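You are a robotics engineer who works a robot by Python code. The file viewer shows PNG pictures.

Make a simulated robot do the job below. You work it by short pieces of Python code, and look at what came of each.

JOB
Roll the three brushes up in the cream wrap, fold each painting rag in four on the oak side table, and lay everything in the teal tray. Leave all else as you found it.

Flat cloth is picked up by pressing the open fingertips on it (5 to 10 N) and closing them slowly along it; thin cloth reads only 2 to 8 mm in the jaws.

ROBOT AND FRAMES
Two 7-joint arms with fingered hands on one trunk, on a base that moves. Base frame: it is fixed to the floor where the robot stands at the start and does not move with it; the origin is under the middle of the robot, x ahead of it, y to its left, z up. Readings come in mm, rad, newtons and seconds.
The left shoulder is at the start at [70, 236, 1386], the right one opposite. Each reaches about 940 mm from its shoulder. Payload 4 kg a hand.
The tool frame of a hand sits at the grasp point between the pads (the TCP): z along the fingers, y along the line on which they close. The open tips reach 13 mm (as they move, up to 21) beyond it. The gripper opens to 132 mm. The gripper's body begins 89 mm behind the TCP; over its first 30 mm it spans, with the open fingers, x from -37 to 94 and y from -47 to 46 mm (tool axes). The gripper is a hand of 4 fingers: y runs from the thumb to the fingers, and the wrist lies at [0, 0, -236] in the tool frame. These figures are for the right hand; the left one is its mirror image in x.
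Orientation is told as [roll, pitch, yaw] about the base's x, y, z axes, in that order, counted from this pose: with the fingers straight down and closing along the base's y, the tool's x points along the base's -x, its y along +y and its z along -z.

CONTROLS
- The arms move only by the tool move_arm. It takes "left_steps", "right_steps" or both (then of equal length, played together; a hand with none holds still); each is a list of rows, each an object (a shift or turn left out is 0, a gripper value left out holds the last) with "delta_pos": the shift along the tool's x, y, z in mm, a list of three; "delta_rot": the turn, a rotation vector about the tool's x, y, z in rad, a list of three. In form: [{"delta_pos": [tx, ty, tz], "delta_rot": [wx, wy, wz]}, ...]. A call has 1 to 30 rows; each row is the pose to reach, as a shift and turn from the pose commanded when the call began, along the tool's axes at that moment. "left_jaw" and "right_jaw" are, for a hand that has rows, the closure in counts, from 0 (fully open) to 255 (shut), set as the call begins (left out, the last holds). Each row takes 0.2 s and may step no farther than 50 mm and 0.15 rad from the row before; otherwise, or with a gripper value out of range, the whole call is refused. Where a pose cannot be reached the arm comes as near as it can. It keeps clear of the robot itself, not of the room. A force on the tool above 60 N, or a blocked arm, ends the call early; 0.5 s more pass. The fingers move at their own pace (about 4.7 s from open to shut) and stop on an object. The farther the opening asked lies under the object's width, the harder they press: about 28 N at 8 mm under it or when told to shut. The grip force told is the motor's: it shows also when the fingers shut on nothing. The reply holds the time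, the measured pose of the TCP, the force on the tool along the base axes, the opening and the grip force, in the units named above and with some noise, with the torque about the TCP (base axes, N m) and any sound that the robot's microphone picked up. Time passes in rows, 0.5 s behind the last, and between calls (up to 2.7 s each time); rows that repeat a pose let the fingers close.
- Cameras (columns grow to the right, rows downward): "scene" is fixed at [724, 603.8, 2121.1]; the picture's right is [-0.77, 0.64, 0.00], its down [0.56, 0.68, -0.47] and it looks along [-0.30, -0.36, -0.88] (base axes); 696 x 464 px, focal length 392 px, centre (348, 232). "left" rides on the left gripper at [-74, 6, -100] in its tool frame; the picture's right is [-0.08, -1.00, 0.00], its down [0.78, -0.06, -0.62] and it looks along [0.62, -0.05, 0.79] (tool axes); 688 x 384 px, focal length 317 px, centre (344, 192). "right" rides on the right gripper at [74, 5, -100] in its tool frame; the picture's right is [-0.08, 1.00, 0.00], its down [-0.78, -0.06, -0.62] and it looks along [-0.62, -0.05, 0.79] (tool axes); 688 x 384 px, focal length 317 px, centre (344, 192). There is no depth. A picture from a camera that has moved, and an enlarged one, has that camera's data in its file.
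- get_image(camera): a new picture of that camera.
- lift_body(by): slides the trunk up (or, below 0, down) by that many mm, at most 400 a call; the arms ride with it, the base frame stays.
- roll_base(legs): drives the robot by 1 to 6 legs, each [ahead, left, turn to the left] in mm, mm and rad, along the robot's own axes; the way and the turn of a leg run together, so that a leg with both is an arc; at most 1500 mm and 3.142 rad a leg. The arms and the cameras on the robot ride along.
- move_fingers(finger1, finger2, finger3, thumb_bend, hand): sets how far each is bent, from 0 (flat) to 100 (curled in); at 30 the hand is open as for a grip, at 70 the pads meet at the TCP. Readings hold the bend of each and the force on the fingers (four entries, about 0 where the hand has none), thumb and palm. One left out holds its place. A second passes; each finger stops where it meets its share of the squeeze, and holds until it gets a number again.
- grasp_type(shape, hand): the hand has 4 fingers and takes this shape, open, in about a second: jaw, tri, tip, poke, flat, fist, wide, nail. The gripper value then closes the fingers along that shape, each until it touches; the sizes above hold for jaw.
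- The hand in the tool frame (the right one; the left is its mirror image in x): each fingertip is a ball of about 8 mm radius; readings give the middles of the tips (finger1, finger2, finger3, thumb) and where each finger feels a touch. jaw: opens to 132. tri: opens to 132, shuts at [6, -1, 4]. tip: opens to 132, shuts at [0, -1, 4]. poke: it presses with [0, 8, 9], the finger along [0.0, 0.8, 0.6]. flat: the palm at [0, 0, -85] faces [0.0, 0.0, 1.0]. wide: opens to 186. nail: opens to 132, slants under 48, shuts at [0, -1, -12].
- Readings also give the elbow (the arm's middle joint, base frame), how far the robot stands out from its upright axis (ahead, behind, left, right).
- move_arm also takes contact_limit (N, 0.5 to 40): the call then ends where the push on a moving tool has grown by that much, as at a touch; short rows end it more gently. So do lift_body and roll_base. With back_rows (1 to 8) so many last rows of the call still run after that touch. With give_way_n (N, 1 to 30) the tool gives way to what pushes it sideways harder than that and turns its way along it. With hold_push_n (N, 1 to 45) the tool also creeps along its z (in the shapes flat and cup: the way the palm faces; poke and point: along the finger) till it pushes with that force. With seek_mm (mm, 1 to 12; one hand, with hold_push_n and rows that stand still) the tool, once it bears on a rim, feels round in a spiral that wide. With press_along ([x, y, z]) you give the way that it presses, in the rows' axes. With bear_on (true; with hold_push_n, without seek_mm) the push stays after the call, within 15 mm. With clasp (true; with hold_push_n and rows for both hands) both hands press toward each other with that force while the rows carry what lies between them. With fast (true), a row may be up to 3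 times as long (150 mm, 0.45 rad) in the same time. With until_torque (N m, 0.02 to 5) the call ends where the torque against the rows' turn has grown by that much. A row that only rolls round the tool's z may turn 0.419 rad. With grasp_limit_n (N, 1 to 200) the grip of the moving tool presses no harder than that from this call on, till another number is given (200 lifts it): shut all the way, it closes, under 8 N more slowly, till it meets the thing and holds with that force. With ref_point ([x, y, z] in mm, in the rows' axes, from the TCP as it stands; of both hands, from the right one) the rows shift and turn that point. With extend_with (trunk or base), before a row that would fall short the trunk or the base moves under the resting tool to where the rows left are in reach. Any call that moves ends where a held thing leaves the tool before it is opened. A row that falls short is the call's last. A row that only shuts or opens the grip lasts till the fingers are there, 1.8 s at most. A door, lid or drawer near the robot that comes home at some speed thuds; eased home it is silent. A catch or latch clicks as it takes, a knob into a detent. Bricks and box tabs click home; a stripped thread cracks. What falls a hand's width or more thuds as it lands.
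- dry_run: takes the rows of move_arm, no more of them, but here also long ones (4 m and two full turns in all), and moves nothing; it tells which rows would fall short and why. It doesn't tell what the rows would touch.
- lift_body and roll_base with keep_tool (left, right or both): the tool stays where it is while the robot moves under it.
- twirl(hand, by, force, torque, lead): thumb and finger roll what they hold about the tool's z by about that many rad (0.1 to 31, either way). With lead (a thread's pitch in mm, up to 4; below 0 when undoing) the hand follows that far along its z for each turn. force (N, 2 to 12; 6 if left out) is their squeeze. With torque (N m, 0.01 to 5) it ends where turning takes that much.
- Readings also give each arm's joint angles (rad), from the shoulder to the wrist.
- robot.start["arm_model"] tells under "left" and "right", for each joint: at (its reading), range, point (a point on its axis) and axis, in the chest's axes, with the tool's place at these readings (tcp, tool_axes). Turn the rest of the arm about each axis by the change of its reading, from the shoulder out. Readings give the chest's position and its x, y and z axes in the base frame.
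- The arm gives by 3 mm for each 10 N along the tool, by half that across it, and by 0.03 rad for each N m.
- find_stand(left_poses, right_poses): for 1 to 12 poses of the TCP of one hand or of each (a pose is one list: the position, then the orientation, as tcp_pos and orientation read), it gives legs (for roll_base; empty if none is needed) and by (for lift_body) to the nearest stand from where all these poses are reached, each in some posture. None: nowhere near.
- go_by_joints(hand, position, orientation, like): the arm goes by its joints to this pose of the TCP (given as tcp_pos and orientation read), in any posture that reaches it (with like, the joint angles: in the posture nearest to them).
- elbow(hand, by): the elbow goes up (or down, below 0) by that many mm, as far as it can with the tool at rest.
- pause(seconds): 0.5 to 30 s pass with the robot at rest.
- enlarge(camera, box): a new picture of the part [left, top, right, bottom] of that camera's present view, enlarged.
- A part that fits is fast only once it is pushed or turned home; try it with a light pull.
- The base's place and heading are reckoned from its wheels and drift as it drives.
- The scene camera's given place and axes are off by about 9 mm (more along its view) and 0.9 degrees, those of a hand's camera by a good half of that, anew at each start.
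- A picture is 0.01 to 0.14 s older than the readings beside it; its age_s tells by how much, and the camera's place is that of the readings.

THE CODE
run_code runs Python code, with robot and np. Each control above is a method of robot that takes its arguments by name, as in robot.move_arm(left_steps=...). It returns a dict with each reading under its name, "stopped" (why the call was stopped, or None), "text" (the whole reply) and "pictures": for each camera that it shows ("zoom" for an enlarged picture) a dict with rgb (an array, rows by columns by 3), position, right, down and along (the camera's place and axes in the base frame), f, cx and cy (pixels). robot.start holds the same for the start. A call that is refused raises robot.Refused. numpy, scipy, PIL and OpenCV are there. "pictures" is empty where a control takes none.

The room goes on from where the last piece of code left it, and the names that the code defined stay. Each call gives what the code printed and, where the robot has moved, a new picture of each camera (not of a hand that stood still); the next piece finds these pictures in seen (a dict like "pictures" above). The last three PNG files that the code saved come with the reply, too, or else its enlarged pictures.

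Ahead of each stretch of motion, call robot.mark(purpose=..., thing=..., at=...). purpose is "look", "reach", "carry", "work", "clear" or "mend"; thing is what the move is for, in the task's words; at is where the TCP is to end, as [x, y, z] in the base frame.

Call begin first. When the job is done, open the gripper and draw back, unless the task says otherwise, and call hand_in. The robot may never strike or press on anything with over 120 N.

Request:
begin()

```text
The code runs in /workdir/runs/start0.
time_s: 0.0
left_tcp_pos: [415.3, 490.6, 1501.7]
left_orientation: [-0.005, -0.002, -0.003]
left_contact_force: [0.0, 0.0, 0.0]
left_ft_torque: [0.0, 0.0, 0.0]
left_width: 131.7
left_grasp_force: 0.1
left_shape: jaw
left_bend: [30.0, 30.0, 30.0, 30.0]
left_finger forces: [0.1, 0.1, 0.0, 0.0, 0.1, 0.0]
left_fingertips: [[-23.4, 73.7, 4.0], [-0.4, 74.7, 5.1], [22.7, 73.9, 4.5], [0.0, -75.9, 4.4]]
left_joint angles: [2.937, 0.185, 2.309, 1.304, 1.422, 1.536, -1.0]
left_elbow: [159.1, 322.1, 1712.0]
right_tcp_pos: [333.4, 42.5, 1601.3]
right_orientation: [-0.005, 0.006, 0.005]
right_contact_force: [0.0, 0.0, 0.0]
right_ft_torque: [0.0, 0.0, 0.0]
right_width: 131.7
right_grasp_force: 0.0
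right_shape: jaw
right_bend: [30.0, 30.0, 30.0, 30.0]
right_finger forces: [0.0, 0.0, 0.0, 0.0, 0.0, 0.0]
right_fingertips: [[23.4, 73.8, 4.9], [-0.6, 73.1, 4.8], [-23.7, 74.4, 4.6], [1.1, -75.1, 4.3]]
right_joint angles: [2.794, 0.091, -2.037, 1.227, 0.941, 2.005, -2.747]
right_elbow: [202.1, -239.1, 1709.0]
trunk travel left (down, up): [-866.0, 74.0]
robot x, y, heading: [-1.2, -1.8, 0.003]
stands out: [510.0, 290.0, 590.0, 320.0]
chest position: [3.3, 2.0, 1386.1]
chest axes: [[1.0, 0.0, -0.0024], [0.0, 1.0, -0.0014], [0.0024, 0.0014, 1.0]]
at 0 s; pictures: scene, right, left
```

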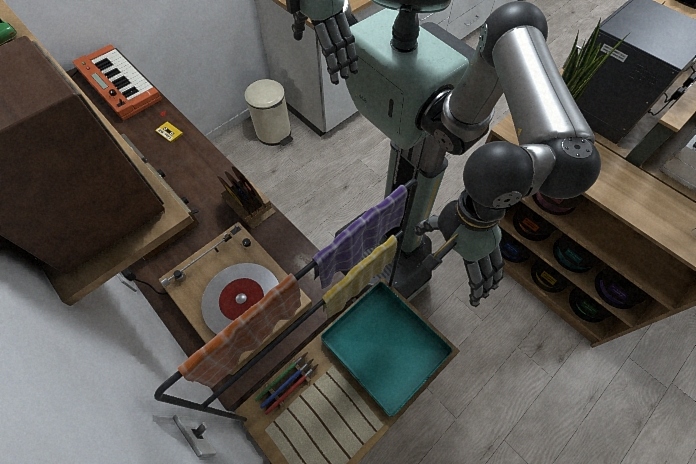

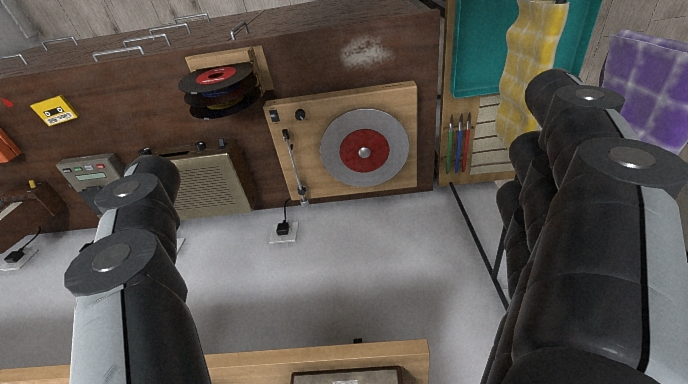

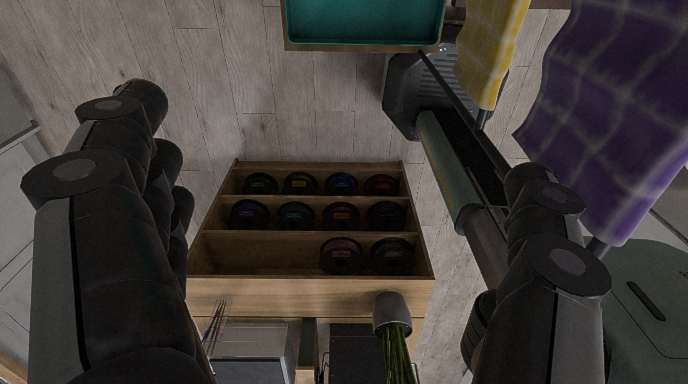

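```python
import numpy as np, json
from PIL import Image
print(robot.start.keys())
print(robot.start["arm_model"])
for k,v in robot.start["pictures"].items():
    print(k,{a:b for a,b in v.items() if a!='rgb'})
r=robot.enlarge(camera="scene", box=[140,160,480,464])
z=r["pictures"]["zoom"]; print(z["rgb"].shape, {a:b for a,b in z.items() if a!='rgb'})
r=robot.enlarge(camera="scene", box=[230,330,410,464])
r=robot.enlarge(camera="right", box=[420,0,688,200])
```

```text
dict_keys(['stopped', 'text', 'time_s', 'left_tcp_pos', 'left_orientation', 'left_contact_force', 'left_ft_torque', 'left_width', 'left_grasp_force', 'left_shape', 'left_bend', 'left_finger forces', 'left_fingertips', 'left_joint angles', 'left_elbow', 'right_tcp_pos', 'right_orientation', 'right_contact_force', 'right_ft_torque', 'right_width', 'right_grasp_force', 'right_shape', 'right_bend', 'right_finger forces', 'right_fingertips', 'right_joint angles', 'right_elbow', 'trunk travel left (down, up)', 'robot x, y, heading', 'stands out', 'chest position', 'chest axes', 'pictures', 'arm_model'])
{'left': {'at': [2.93791, 0.18483, 2.30855, 1.30306, 1.42209, 1.53659, -1.0006], 'range': [[-1.15192, 2.96706], [-0.40143, 2.56563], [-2.56563, 2.56563], [0.03491, 2.51327], [-1.46608, 1.46608], [-2.00713, 2.00713], [-3.00197, 3.00197]], 'point': [[66.7, 160.3, 0.7], [66.7, 233.6, 0.8], [87.2, 252.6, 101.2], [154.8, 319.7, 327.0], [340.8, 529.4, 357.7], [406.7, 486.8, 355.6], [407.0, 486.7, 300.6]], 'axis': [[0.0, -1.0, -0.0014], [-0.9798, -0.0003, 0.2], [-0.1966, -0.1824, -0.9634], [-0.7498, 0.6611, 0.0279], [-0.0225, 0.0167, -0.9996], [0.543, 0.8397, 0.0018], [-0.0062, 0.0019, 1.0]], 'slides': [False, False, False, False, False, False, False], 'tcp': [408.1, 486.3, 119.2], 'tool_axes': [[-1.0, 0.0038, -0.0062],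 [0.0038, 1.0, -0.0019], [0.0062, -0.0019, -1.0]]}, 'right': {'at': [2.79392, 0.08988, -2.0368, 1.22609, 0.94143, 2.00556, -2.7468], 'range': [[-1.15192, 2.96706], [-0.40143, 2.56563], [-2.56563, 2.56563], [0.03491, 2.51327], [-1.46608, 1.46608], [-2.00713, 2.00713], [-3.00197, 3.00197]], 'point': [[66.7, -164.2, 0.2], [66.7, -237.5, 0.1], [101.8, -247.0, 97.8], [197.9, -241.2, 323.2], [353.7, -27.3, 420.5], [326.0, 38.3, 453.5], [325.9, 38.3, 398.5]], 'axis': [[0.0, -1.0, -0.0014], [0.941, 0.0005, -0.3385], [0.3371, -0.0911, 0.937], [-0.827, 0.447, 0.341], [0.1653, -0.3864, 0.9074], [-0.9212, -0.3891, 0.0021], [-0.0016, -0.0017, -1.0]], 'slides': [False, False, False, False, False, False, False], 'tcp': [325.6, 37.9, 217.2], 'tool_axes': [[-1.0, -0.0049, 0.0016], [-0.0049, 1.0, -0.0017], [-0.0016, -0.0017, -1.0]]}}
scene {'position': array([ 724. ,  603.8, 2121.1]), 'right': array([-0.7708,  0.6371,  0.    ]), 'down': array([ 0.5619,  0.6798, -0.4713]), 'along': array([-0.3003, -0.3633, -0.882 ]), 'f': 392.5, 'cx': 348.0, 'cy': 232.0, 'age_s': 0.046}
right {'position': array([ 259.9,   47.6, 1702.5]), 'right': array([ 0.0725,  0.9974, -0.0038]), 'down': array([ 0.7884, -0.055 ,  0.6127]), 'along': array([ 0.6109, -0.0474, -0.7903]), 'f': 317.0, 'cx': 344.0, 'cy': 192.0, 'age_s': 0.025}
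left {'position': array([ 488.8,  497.2, 1601.7]), 'right': array([ 0.0738, -0.9973,  0.0038]), 'down': array([-0.7866, -0.056 ,  0.6149]), 'along': array([-0.6131, -0.0484, -0.7886]), 'f': 317.0, 'cx': 344.0, 'cy': 192.0, 'age_s': 0.037}
(464, 696, 3) {'position': array([ 724. ,  603.8, 2121.1]), 'right': array([-0.7708,  0.6371,  0.    ]), 'down': array([ 0.5619,  0.6798, -0.4713]), 'along': array([-0.3003, -0.3633, -0.882 ]), 'f': 599.1, 'cx': 406.0, 'cy': 109.9, 'age_s': 0.046}
at 0 s; pictures: 002_zoom.png, 003_zoom.png, 004_zoom.png
```

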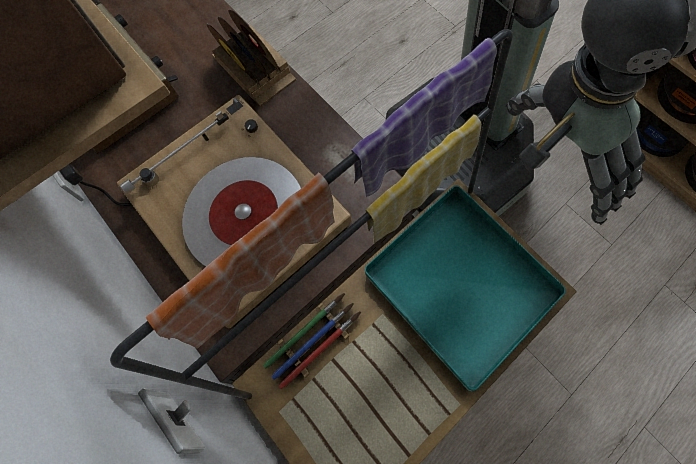

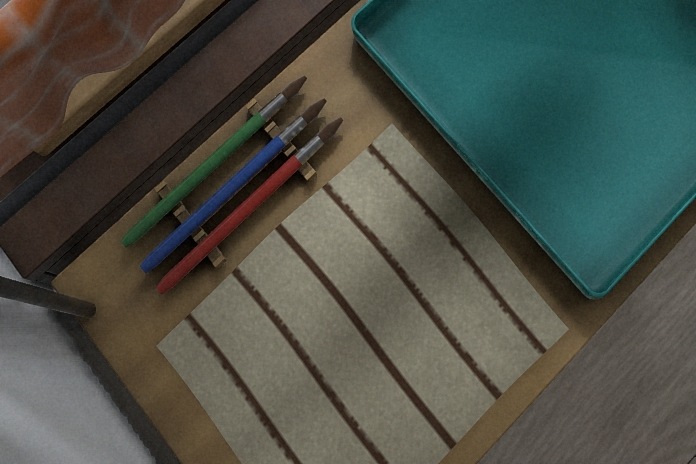

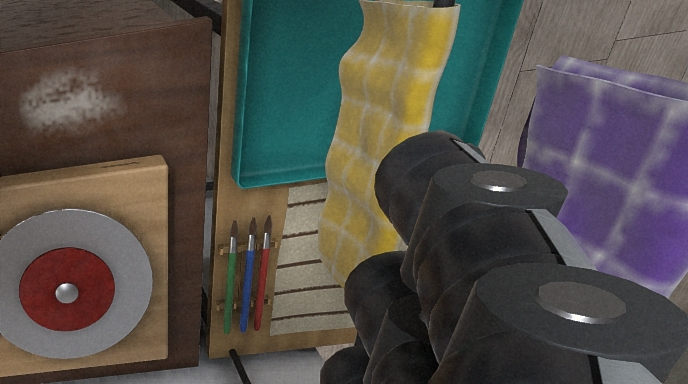

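```python
import cv2, pickle
from scipy.spatial.transform import Rotation as Rot
S0=robot.start["pictures"]
def ray(p,u,v):
    d=np.array(p['along'])+np.array(p['right'])*(u-p['cx'])/p['f']+np.array(p['down'])*(v-p['cy'])/p['f']
    return np.array(p['position'],float), d/np.linalg.norm(d)
def onz(p,u,v,z):
    o,d=ray(p,u,v); return o+d*(z-o[2])/d[2]
def proj(p,X):
    d=np.array(X,float)-np.array(p['position']); w=d@np.array(p['along'])
    return np.array([p['cx']+p['f']*(d@np.array(p['right']))/w, p['cy']+p['f']*(d@np.array(p['down']))/w])
def tri(*obs):
    A=np.zeros((3,3));b=np.zeros(3);rs=[]
    for p,u,v in obs:
        o,d=ray(p,u,v);M=np.eye(3)-np.outer(d,d);A+=M;b+=M@o;rs.append((o,M))
    X=np.linalg.solve(A,b)
    return X.round(1),[round(float(np.linalg.norm(M@(X-o))),1) for o,M in rs]
def zoom(cam,box):
    return robot.enlarge(camera=cam,box=box)["pictures"]["zoom"]
def save(p,name,scale=1,gain=1.0):
    im=p['rgb'] if isinstance(p,dict) else p
    im=np.clip(255*(im/255.)**(1/gain),0,255).astype(np.uint8)
    if scale!=1: im=cv2.resize(im,None,fx=scale,fy=scale,interpolation=cv2.INTER_CUBIC)
    Image.fromarray(im).save(name)
Z1=zoom("scene",[290,165,470,285+40])
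Z2=zoom("scene",[140,260,340,440])
Z3=zoom("left",[430,0,688,260])
save(Z1,"a1.png",1.5,1.4);save(Z2,"a2.png",1.5,1.4);save(Z3,"a3.png",1.5,1.4)
```

```text
at 0 s; pictures: a1.png, a2.png, a3.png
```

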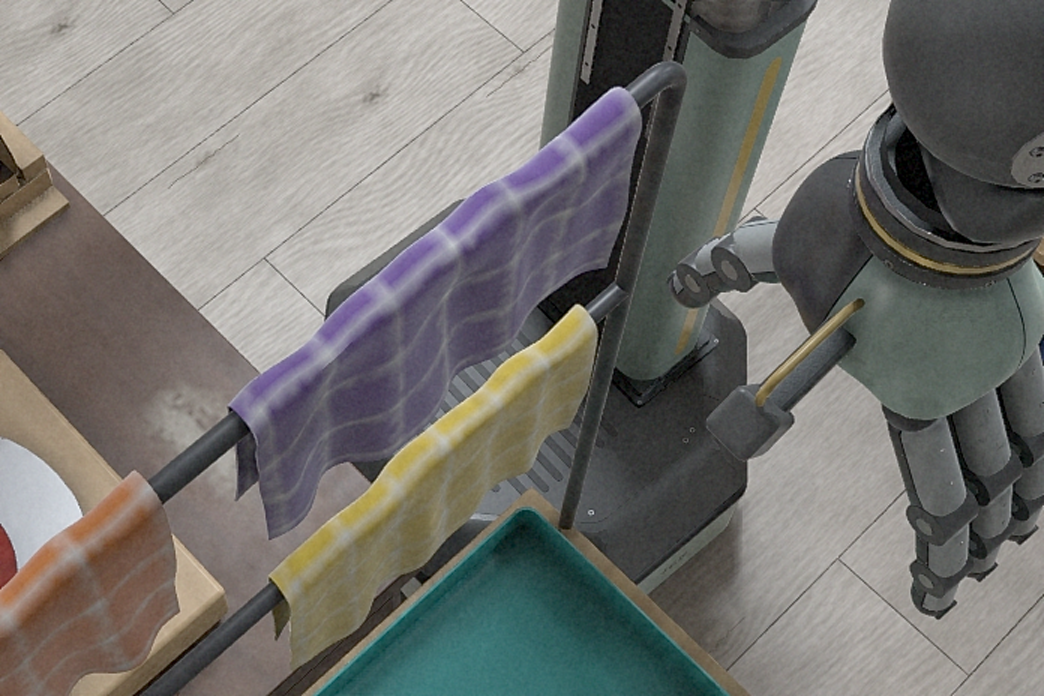

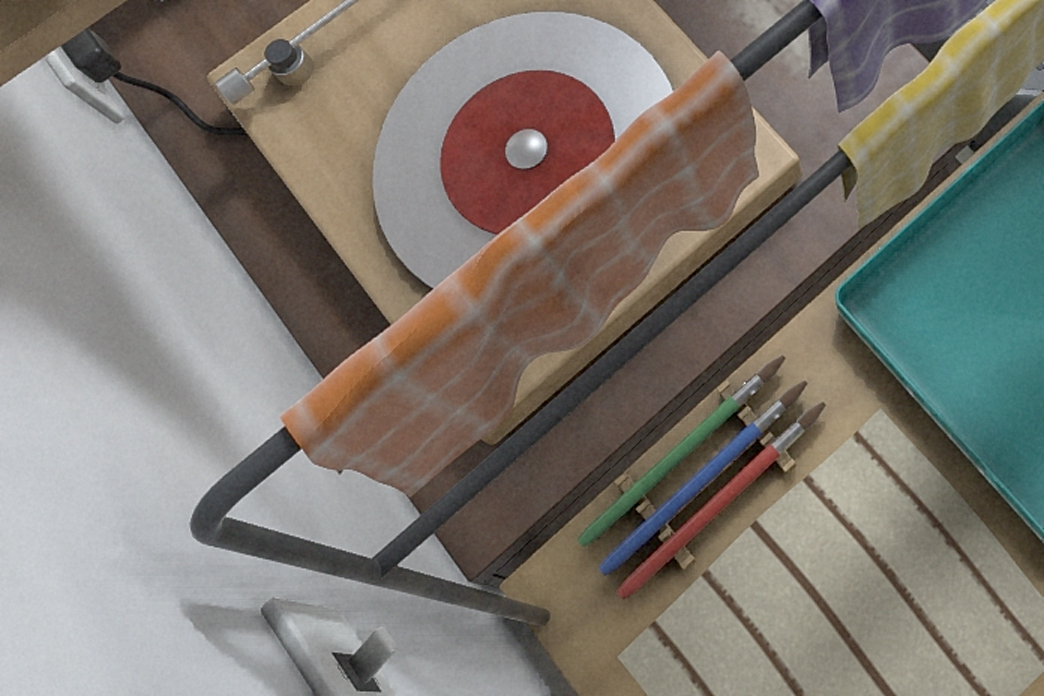

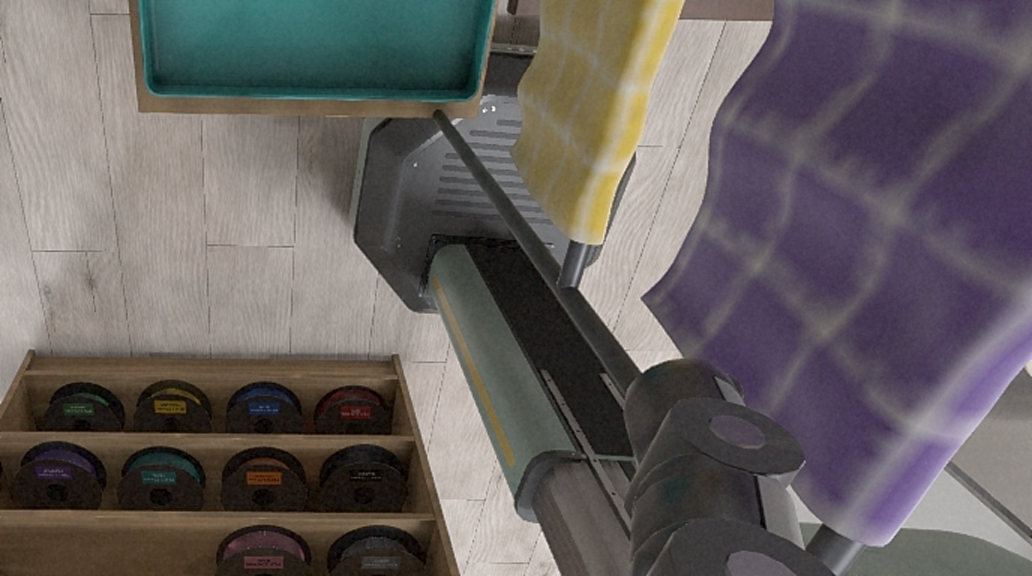

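```python
ZS=zoom("scene",[140,160,480,464]); ZB=zoom("scene",[230,330,410,464]); ZR=zoom("right",[420,0,688,200])
def sc(p,u,v,s): return (p,(u+.5)/s-.5,(v+.5)/s-.5)
print("green tip",tri((ZB,305,77),(ZR,234,220)))
print("blue tip",tri((ZB,325,99),(ZR,253,217)))
print("red tip",tri((ZB,342,118),(ZR,269,215)))
print("green end",tri((ZB,124,244),(ZR,227,332)))
print("blue end",tri((ZB,143,270),(ZR,243,331)))
print("red end",tri((ZB,160,291),(ZR,257,330)))
print("wrap corner",tri((ZB,158,346),(ZR,270,335)))
print("post foot far",tri((ZB,90,311),(ZR,233,352)))
print("tray corner",tri((ZB,354,25),(ZR,235,186)))
print("post foot near",tri(sc(Z1,566,527,1.5),sc(Z3,438,113,1.5)))
print("table corner near",tri(sc(Z1,530,489,1.5),sc(Z3,477,117,1.5)))
print("table corner near left",tri((ZS,576,291),sc(Z3,140,112,1.5)))
print("tray corner near",tri(sc(Z1,522,507,1.5),sc(Z3,472,97,1.5)))
print("tray corner near left",tri((ZS,565,288),sc(Z3,151,92,1.5)))
print("lower rail joint near",tri(sc(Z1,620,292,1.5),sc(Z3,568,285,1.5)))
print("yellow top near",tri(sc(Z1,586,310,1.5),sc(Z3,590,243,1.5)))
print("purple top near",tri(sc(Z1,625,92,1.5),sc(Z3,872,543,1.5)))
print("purple low corner",tri(sc(Z1,607,266,1.5),sc(Z3,642,298,1.5)))
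save(ZR,"a1.png",1.5,1.3)
ZR2=zoom("right",[420,150,600,330]);save(ZR2,"a2.png",1.5,1.3)
ZR3=zoom("right",[560,0,688,170]);save(ZR3,"a3.png",1.5,1.3)
```

```text
green tip (array([664.3, 327.4, 840.8]), [1.6, 1.6])
blue tip (array([661.7, 354.9, 840.7]), [1.3, 1.3])
red tip (array([660. , 378. , 841.2]), [1.3, 1.3])
green end (array([869.3, 341.6, 842.3]), [0.5, 0.5])
blue end (array([868.6, 368.9, 842.3]), [1.2, 1.2])
red end (array([866.6, 391.9, 844. ]), [1.6, 1.6])
wrap corner (array([893.5, 423.6, 824.2]), [0.8, 0.8])
post foot far (array([923.7, 363.7, 826.8]), [1.6, 1.6])
tray corner (array([603.9, 319.5, 853.6]), [4.4, 4.4])
post foot near (array([341.9, 345.5, 949.2]), [9.6, 9.6])
table corner near (array([342.8, 309.8, 953.1]), [8.2, 8.2])
table corner near left (array([260.5, 631.2, 743.2]), [6.8, 6.8])
tray corner near (array([355.3, 315.1, 944.4]), [7.0, 7.0])
tray corner near left (array([299. , 609.3, 814.9]), [7.9, 7.9])
lower rail joint near (array([ 355.7,  354.3, 1319.7]), [1.5, 1.5])
yellow top near (array([ 375. ,  349.9, 1316.7]), [0.9, 0.9])
purple top near (array([ 356.8,  327. , 1474.5]), [4.3, 4.3])
purple low corner (array([ 382.1,  360.2, 1385.3]), [2.6, 2.6])
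at 0 s; pictures: a1.png, a2.png, a3.png
```

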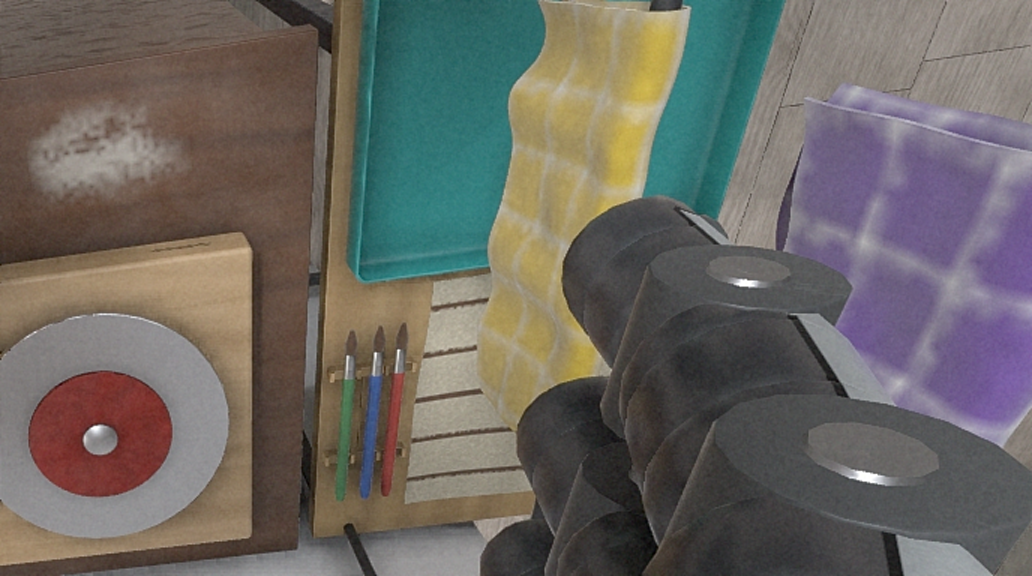

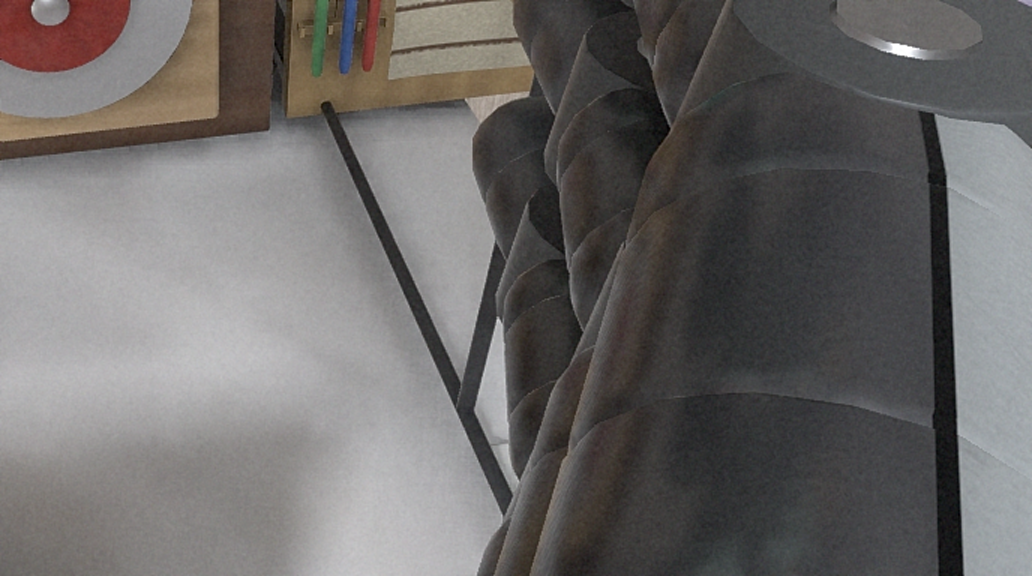

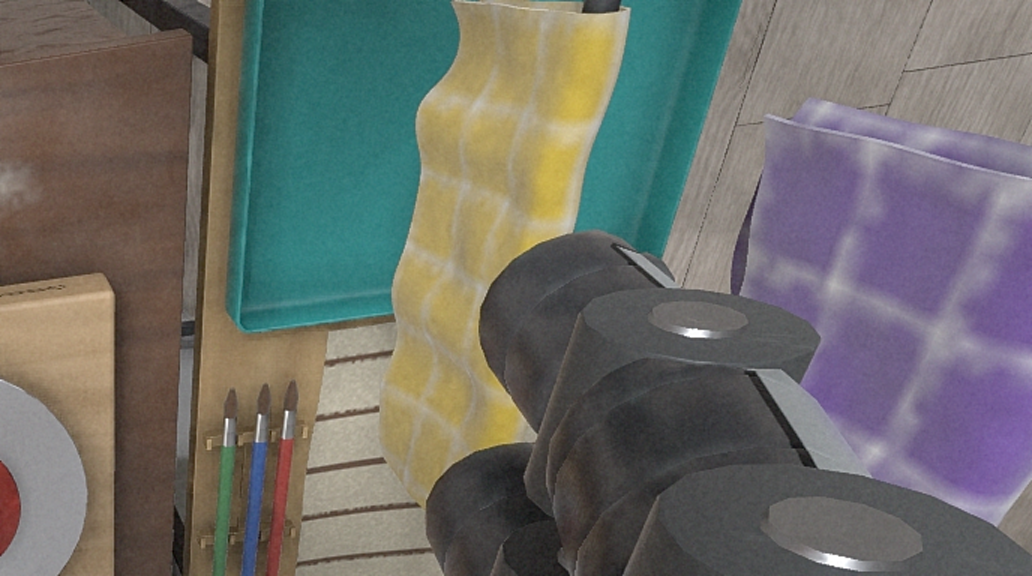

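```python
np.set_printoptions(precision=1,suppress=True)
sc0=S0['scene']
zt=825
for n,p,u,v in [("table near right",Z1,530/1.5,489/1.5),("table near left",ZS,576,291),("table far right",ZB,50,283),("table left edge",ZB,520,398),("table left edge",ZB,457,463),("table far edge",ZB,182,463),
   ("wrap c1",ZB,391,124),("wrap c2",ZB,568,328),("wrap c3",ZB,158,346),("wrap far edge",ZB,241,463),("wrap left edge",ZB,440,463),("post near",Z1,566/1.5,527/1.5),("post far",ZB,90,311)]:
    print(n,onz(p,u,v,zt))
for n,p,u,v in [("tray1",ZS,365,271),("tray2",ZS,457,186),("tray3",ZS,567,288),("tray4",ZS,472,391)]:
    print(n,onz(p,u,v,853))
print("floor things")
for n,u,v in [("shelf corner",594,346),("shelf foot",696,303),("shelf foot other",500,268),("base",432,280),("wall/floor?",300,463)]:
    print(n,onz(sc0,u,v,0))
for u,v in [(235,162),(404,163),(40,122),(0,150),(80,330)]:
    print((u,v),onz(S0['left'],u,v,0))
for u,v in [(696,464),(500,464),(696,350),(400,464)]:
    print('scene floor',(u,v),onz(sc0,u,v,0))
# ortho picture of the table
def ortho(p,z,x0,x1,y0,y1,s=1.0):
    # picture: columns = +x ... rows = -y (north up)
    xs=np.arange(x0,x1,1/s); ys=np.arange(y1,y0,-1/s)
    X,Y=np.meshgrid(xs,ys); P=np.stack([X,Y,np.full_like(X,z)],-1)-np.array(p['position'])
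    w=P@np.array(p['along']); U=p['cx']+p['f']*(P@np.array(p['right']))/w; V=p['cy']+p['f']*(P@np.array(p['down']))/w
    U[w<=0]=-10
    return cv2.remap(p['rgb'],U.astype(np.float32),V.astype(np.float32),cv2.INTER_CUBIC)
def grid(im,x0,x1,y0,y1,s,step=50):
    im=im.copy()
    for x in range(int(np.ceil(x0/step))*step,int(x1),step):
        c=int(round((x-x0)*s)); 
        ov=im.copy(); cv2.line(ov,(c,0),(c,im.shape[0]),(255,255,255),1); im=cv2.addWeighted(ov,.3,im,.7,0); cv2.putText(im,str(x),(c+2,12),0,.4,(255,255,0),1)
    for y in range(int(np.ceil(y0/step))*step,int(y1),step):
        r=int(round((y1-y)*s)); 
        ov=im.copy(); cv2.line(ov,(0,r),(im.shape[1],r),(255,255,255),1); im=cv2.addWeighted(ov,.3,im,.7,0); cv2.putText(im,str(y),(2,r-2),0,.4,(255,255,0),1)
    return im
def showortho(p,z,x0,x1,y0,y1,s,name,gain=1.3,step=50):
    save(grid(ortho(p,z,x0,x1,y0,y1,s),x0,x1,y0,y1,s,step),name,1,gain)
showortho(ZS,825,200,1050,200,750,1.3,"a1.png")
showortho(sc0,0,-1200,1200,-800,1400,0.4,"a2.png",step=200)
showortho(S0['left'],0,-1200,1200,-400,2200,0.35,"a3.png",step=200)
```

```text
table near right [306.4 285.9 825. ]
table near left [282.3 632.9 825. ]
table far right [937.7 323.8 825. ]
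table left edge [680.7 650.1 825. ]
table left edge [751.5 652.6 825. ]
table far edge [925.7 508.5 825. ]
wrap c1 [626.9 408.8 825. ]
wrap c2 [614.4 636.6 825. ]
wrap c3 [892.8 424.3 825. ]
wrap far edge [888.4 539.4 825. ]
wrap left edge [762.3 643.7 825. ]
post near [305.9 328.5 825. ]
post far [922.9 364.6 825. ]
tray1 [602.7 322.1 853. ]
tray2 [327.4 303.9 853. ]
tray3 [301.7 616.2 853. ]
tray4 [584.3 633.5 853. ]
floor things
shelf corner [-567.1 1089.8    0. ]
shelf foot [-1210.3  1315.5     0. ]
shelf foot other [-530.6  479.5    0. ]
base [-171.1  279.2    0. ]
wall/floor? [952.1 528.6   0. ]
(235, 162) [-576.4 1063.4    0. ]
(404, 163) [-511.5   56.9    0. ]
(40, 122) [-391.7 2085.7    0. ]
(0, 150) [-590.3 2405.     0. ]
(80, 330) [-2619.3  2813.1     0. ]
scene floor (696, 464) [-466.8 1706.6    0. ]
scene floor (500, 464) [ 236.6 1125.1    0. ]
scene floor (696, 350) [-964.2 1444.9    0. ]
scene floor (400, 464) [595.5 828.5   0. ]
at 0 s; pictures: a1.png, a2.png, a3.png
```

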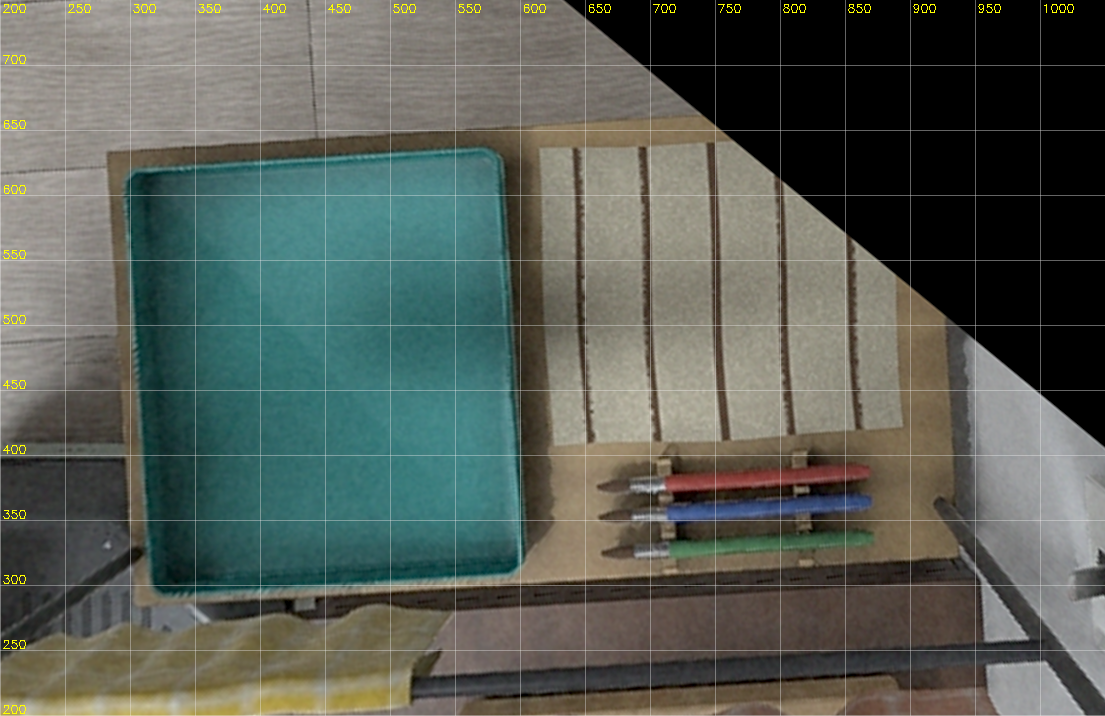

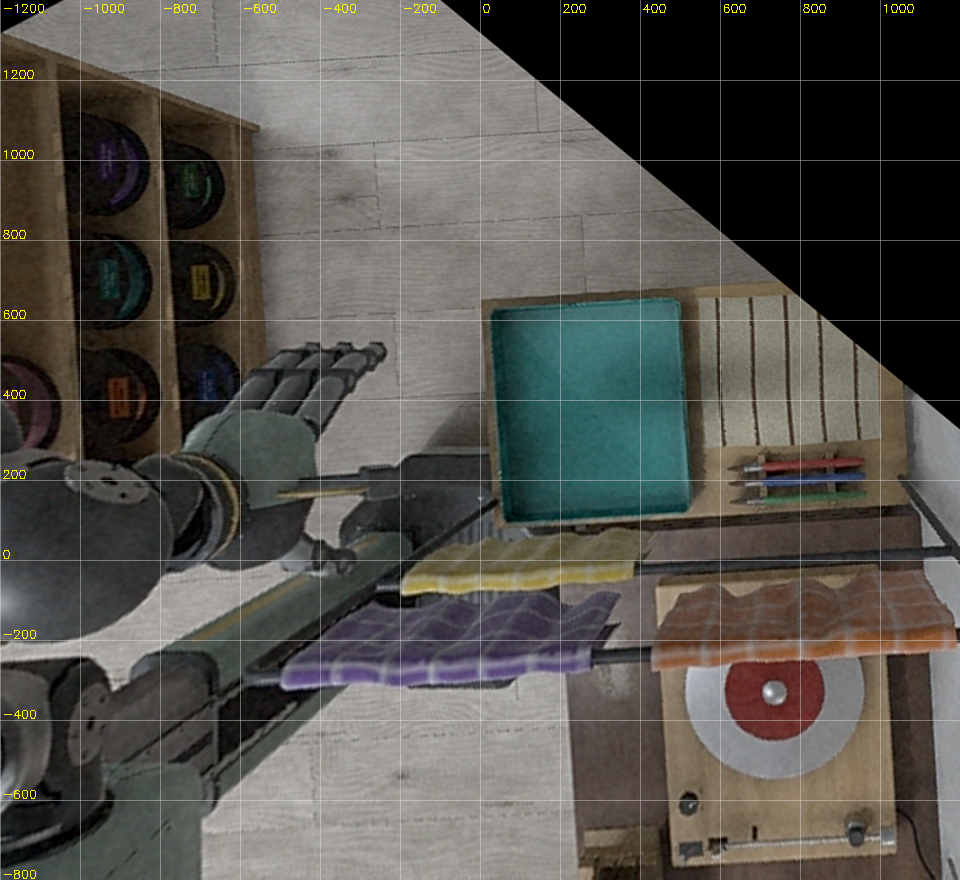

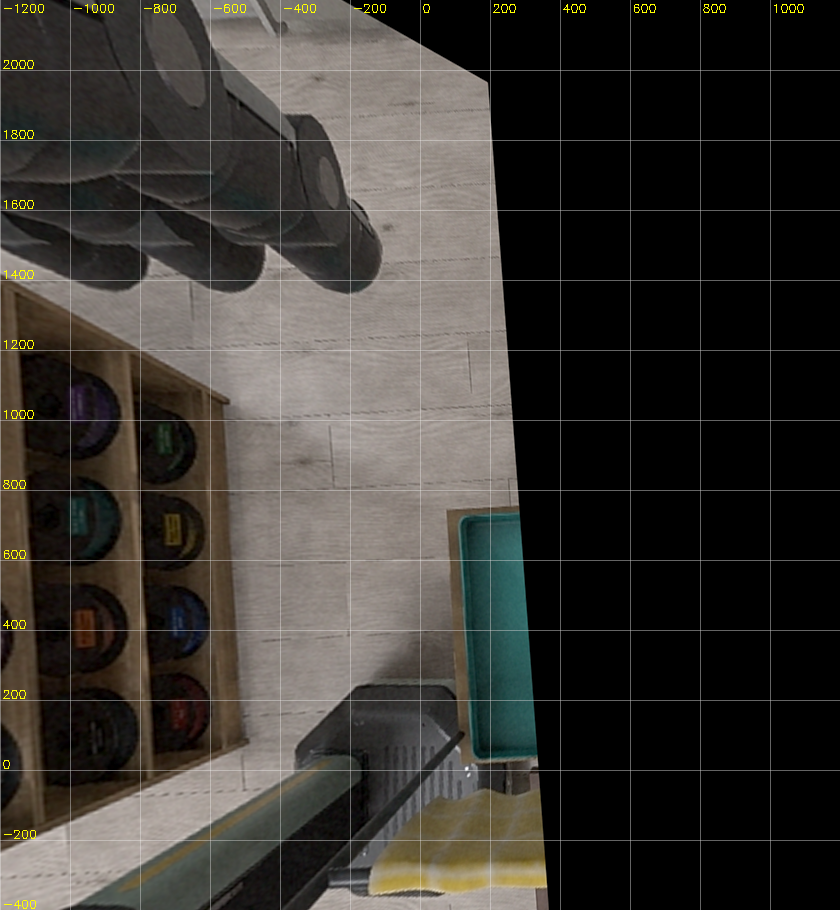

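```python
ZP=zoom("scene",[300,175,430,300]); ZO=zoom("scene",[150,265,320,400]); ZY=zoom("scene",[310,225,420,325])
save(ZP,"a1.png",1.5,1.5);save(ZO,"a2.png",1.5,1.5);save(ZY,"a3.png",1.5,1.5)
for n,u,v in [("post near",438/1.5,113/1.5),("table near right",477/1.5,117/1.5),("table near left",140/1.5,112/1.5)]:
    print(n,onz(Z3,u,v,825))
```

```text
post near [309.1 305.2 825. ]
table near right [308.2 263.7 825. ]
table near left [287.5 614.7 825. ]
at 0 s; pictures: a1.png, a2.png, a3.png
```

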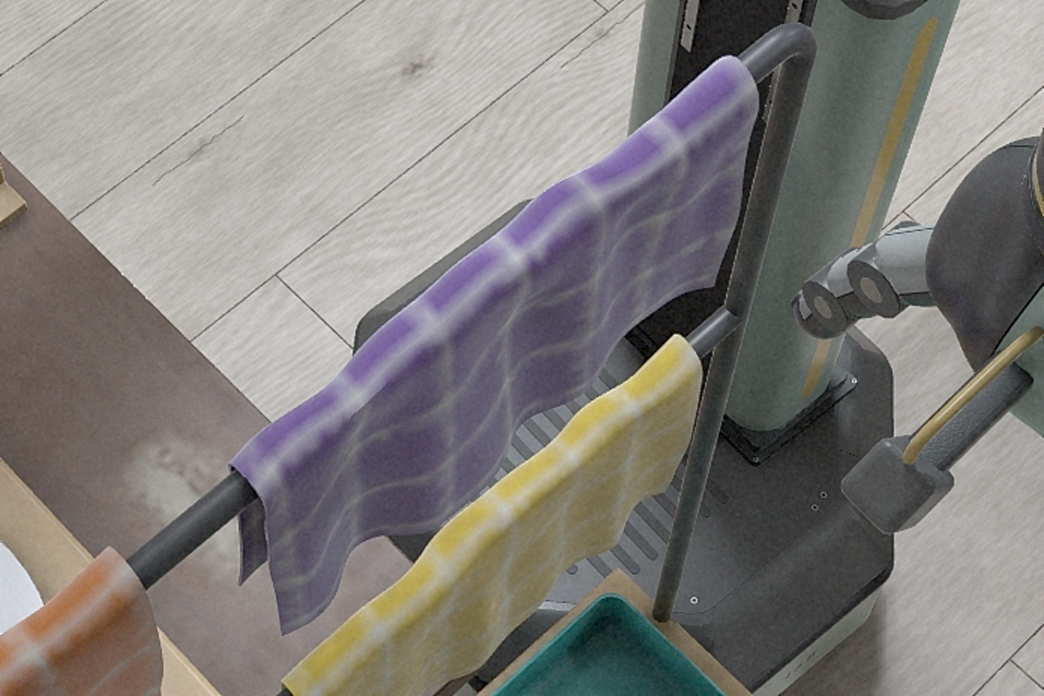

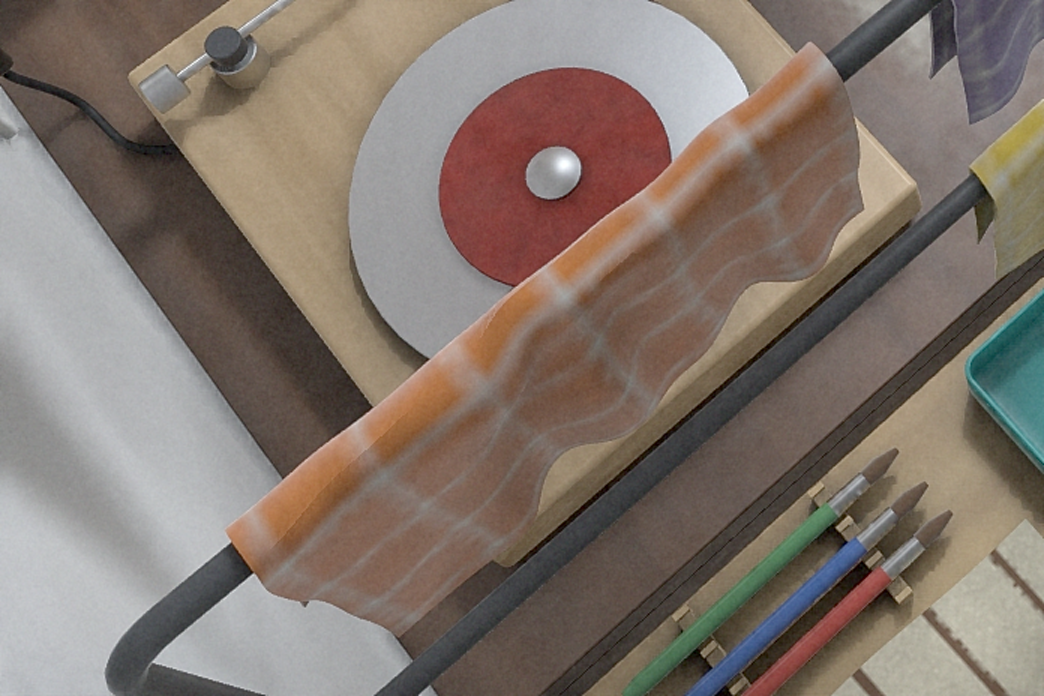

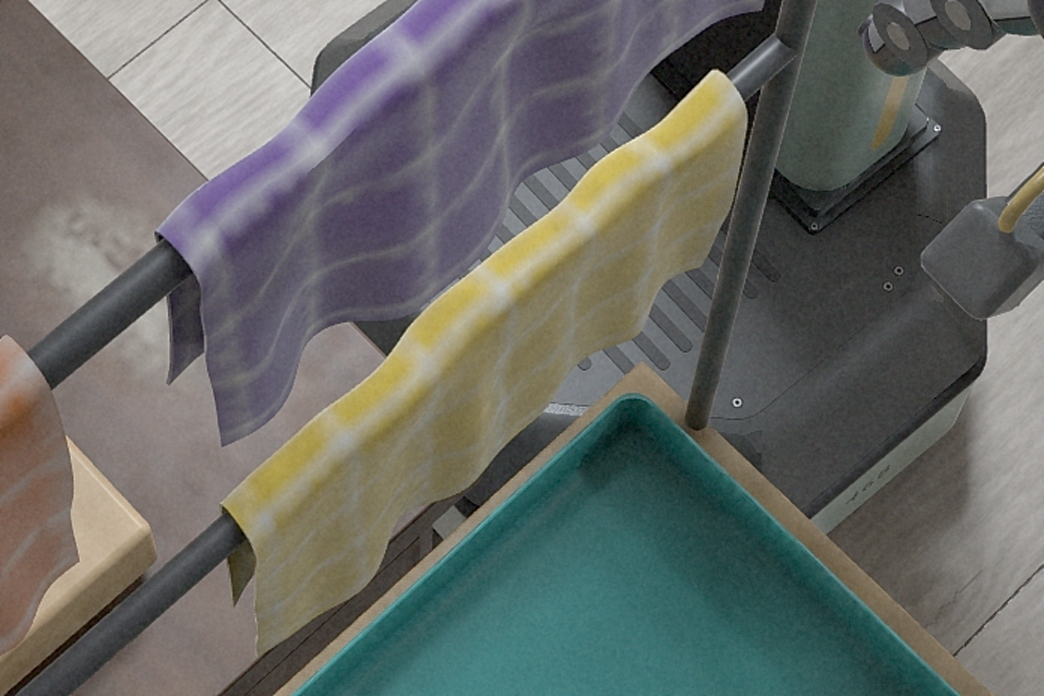

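```python
A=np.array([305.9,328.5,825]);B=np.array([922.9,364.6,825])
ex=(B-A)/np.linalg.norm(B-A); ey=np.cross([0,0,1],ex); print("room yaw",np.arctan2(ex[1],ex[0]))
def onplane(p,u,v,P0,n):
    o,d=ray(p,u,v); return o+d*((P0-o)@n)/(d@n)
def rk(p,u,v,off=0,s=1.5):
    X=onplane(p,u/s,v/s,A+ey*off,ey); return np.array([(X-A)@ex,X[2]])
for n,p,u,v,off in [("top rail",ZP,190,528,0),("top rail",ZP,775,48,0),("top rail",ZO,190,590,0),("low rail",ZP,712,332,0),("low rail",ZO,700,420,0),("low rail",ZO,420,660,0),
  ("purple end far",ZP,243,478,0),("purple end near",ZP,748,66,0),("orange near",ZO,828,58,0),("orange far",ZO,240,550,0),("yellow near",ZY,733,83,0),("yellow far",ZY,235,520,0)]:
    print(n,rk(p,u,v,off))
for n,p,u,v in [("purple front far corner",ZP,282,634),("purple back far corner",ZP,240,585),("purple front near",ZP,715,287),("yellow front far",ZY,258,657),("yellow back far",ZY,234,606),("yellow front near",ZY,700,266),("orange front near",ZO,863,210),("orange front far",ZO,400,638),("orange back far",ZO,305,606)]:
    print(n,[rk(p,u,v,o) for o in(-20,-10,0,10,20)])
AM=robot.start["arm_model"]
def fk(hand,q,full=False):
    m=AM[hand]; R=np.eye(3); t=np.zeros(3); pts=[]
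    for i in range(7):
        p=np.array(m['point'][i]); a=np.array(m['axis'][i]); a=a/np.linalg.norm(a)
        pts.append(R@p+t)
        Ri=Rot.from_rotvec(a*(q[i]-m['at'][i])).as_matrix()
        t=t+R@(p-Ri@p); R=R@Ri
    tcp=R@np.array(m['tcp'])+t; T=R@np.array(m['tool_axes']).T
    return (tcp,T,pts) if full else (tcp,T)
for h in('left','right'):
    tcp,T,pts=fk(h,np.zeros(7),True); print(h,tcp,T,np.array(pts))
```

```text
room yaw 0.058442286512564126
top rail [ 304.6 1470.3]
top rail [  28.6 1469.1]
top rail [ 577.2 1474.9]
low rail [  23.9 1241.9]
low rail [ 434.  1249.8]
low rail [ 573.  1254.2]
purple end far [ 281.8 1474.8]
purple end near [  43.5 1472.3]
orange near [ 328.5 1480.3]
orange far [ 560.2 1474.1]
yellow near [  38.8 1248.9]
yellow far [ 277.1 1246.4]
purple front far corner [array([ 264.7, 1255.5]), array([ 270.9, 1287.5]), array([ 277.2, 1319.6]), array([ 283.4, 1351.6]), array([ 289.7, 1383.6])]
purple back far corner [array([ 279.5, 1337.9]), array([ 285.2, 1366.9]), array([ 290.9, 1395.8]), array([ 296.6, 1424.8]), array([ 302.3, 1453.7])]
purple front near [array([  -1.8, 1226. ]), array([  14.3, 1259.1]), array([  30.4, 1292.2]), array([  46.5, 1325.3]), array([  62.6, 1358.4])]
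yellow front far [array([264.8, 998.1]), array([ 271.1, 1039.6]), array([ 277.3, 1081.2]), array([ 283.5, 1122.7]), array([ 289.8, 1164.2])]
yellow back far [array([ 271.7, 1086.6]), array([ 277.6, 1124.9]), array([ 283.6, 1163.2]), array([ 289.6, 1201.4]), array([ 295.6, 1239.7])]
yellow front near [array([ -0.2, 990.4]), array([  15.8, 1032.2]), array([  31.8, 1074. ]), array([  47.9, 1115.8]), array([  63.9, 1157.6])]
orange front near [array([ 326.5, 1261. ]), array([ 330.4, 1292.8]), array([ 334.4, 1324.6]), array([ 338.3, 1356.5]), array([ 342.3, 1388.3])]
orange front far [array([ 578.4, 1228.9]), array([ 573. , 1261.9]), array([ 567.7, 1294.9]), array([ 562.3, 1327.9]), array([ 557. , 1360.9])]
orange back far [array([ 580.1, 1337.1]), array([ 574.6, 1366.1]), array([ 569.2, 1395.1]), array([ 563.8, 1424.1]), array([ 558.4, 1453.1])]
left [  68.7  235.  -941.6] [[ 0.  1.  0.]
 [ 1. -0.  0.]
 [ 0.  0. -1.]] [[  66.7  160.3    0.7]
 [  66.7  233.6    0.8]
 [  66.9  233.7 -103.4]
 [  98.8  234.1 -346.4]
 [  68.1  234.5 -626.7]
 [  68.2  234.6 -705.2]
 [  68.3  234.7 -760.2]]
right [  68.8 -236.2 -942.2] [[-0.  1.  0.]
 [ 1.  0.  0.]
 [ 0.  0. -1.]] [[  66.7 -164.2    0.2]
 [  66.7 -237.5    0.1]
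 [  67.  -237.4 -104.2]
 [  99.  -237.  -347.2]
 [  68.3 -236.6 -627.4]
 [  68.5 -236.5 -705.9]
 [  68.5 -236.4 -760.9]]
at 0 s; pictures: none, as the robot has not moved
```

```python
robot.mark(purpose="reach",thing="the three brushes (drive round the oak side table)",at=[275,1590,1500])
r=robot.roll_base(legs=[[-110,170,0],[-30,930,0]])
print(r['text'])
```

```text
time_s: 7.2
left_tcp_pos: [270.1, 1593.5, 1501.4]
left_orientation: [-0.007, 0.0, 0.0]
left_contact_force: [0.1, -0.2, 0.0]
left_ft_torque: [0.03, 0.02, 0.0]
left_width: 131.7
left_grasp_force: 0.0
left_shape: jaw
left_bend: [30.0, 30.0, 30.0, 30.0]
left_finger forces: [0.0, 0.0, 0.1, 0.1, 0.0, 0.1]
left_fingertips: [[-23.4, 73.7, 4.0], [-0.4, 74.7, 5.1], [22.7, 73.9, 4.5], [0.0, -75.9, 4.4]]
left_joint angles: [2.939, 0.19, 2.314, 1.302, 1.417, 1.543, -1.0]
left_elbow: [13.9, 1424.1, 1712.0]
right_tcp_pos: [190.1, 1144.9, 1601.1]
right_orientation: [-0.007, 0.007, 0.008]
right_contact_force: [0.2, 0.1, -0.2]
right_ft_torque: [-0.02, 0.04, 0.01]
right_width: 131.7
right_grasp_force: 0.2
right_shape: jaw
right_bend: [30.0, 30.0, 30.0, 30.0]
right_finger forces: [0.0, 0.1, 0.1, 0.0, 0.1, 0.1]
right_fingertips: [[23.4, 73.8, 4.9], [-0.6, 73.1, 4.8], [-23.7, 74.4, 4.6], [1.1, -75.1, 4.3]]
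right_joint angles: [2.793, 0.089, -2.035, 1.225, 0.941, 2.007, -2.747]
right_elbow: [60.0, 862.1, 1709.1]
trunk travel left (down, up): [-866.0, 74.0]
robot x, y, heading: [-142.1, 1100.9, 0.001]
stands out: [510.0, 290.0, 590.0, 320.0]
chest position: [-140.0, 1102.5, 1385.9]
chest axes: [[1.0, 0.004, -0.0024], [-0.004, 1.0, -0.0022], [0.0024, 0.0022, 1.0]]
at 7 s; pictures: scene, right, left
```

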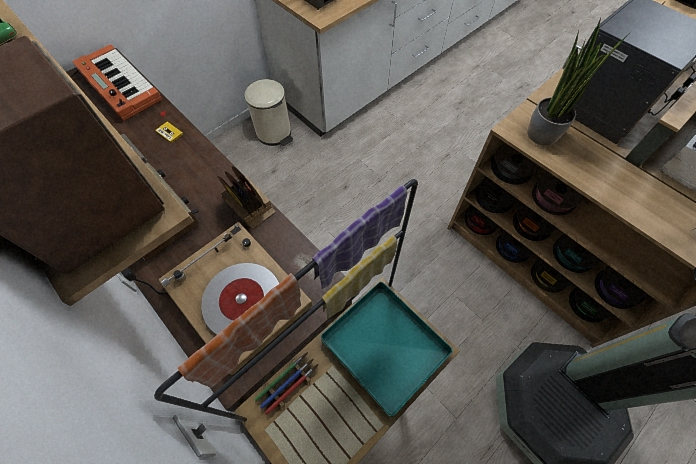

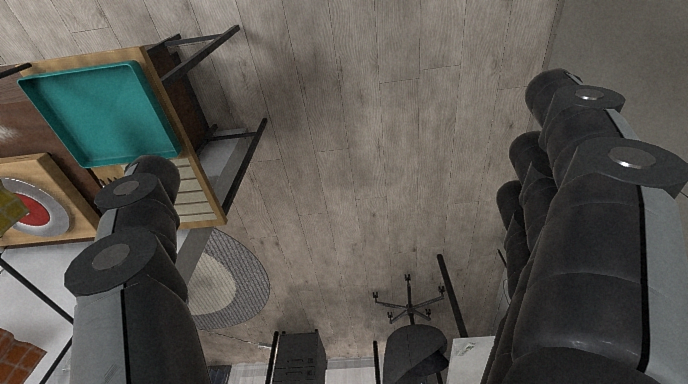

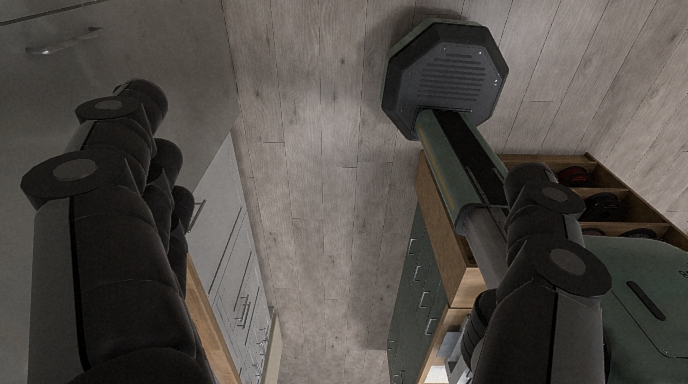

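```python
S1=dict(seen)
showortho(S1['right'],0,-200,2400,0,2400,0.4,"a1.png",step=200)
ZR4=zoom("right",[0,20,300,300]); save(ZR4,"a2.png",1.5,1.4)
showortho(S1['left'],0,-1000,800,600,2400,0.5,"a3.png",step=200)
print({a:b for a,b in S1['right'].items() if a!='rgb'})
```

```text
{'position': array([ 116.8, 1149.8, 1702.3]), 'right': array([ 0.1,  1. , -0. ]), 'down': array([ 0.8, -0.1,  0.6]), 'along': array([ 0.6, -0. , -0.8]), 'f': 317.0, 'cx': 344.0, 'cy': 192.0, 'age_s': 0.047}
at 7 s; pictures: a1.png, a2.png, a3.png
```

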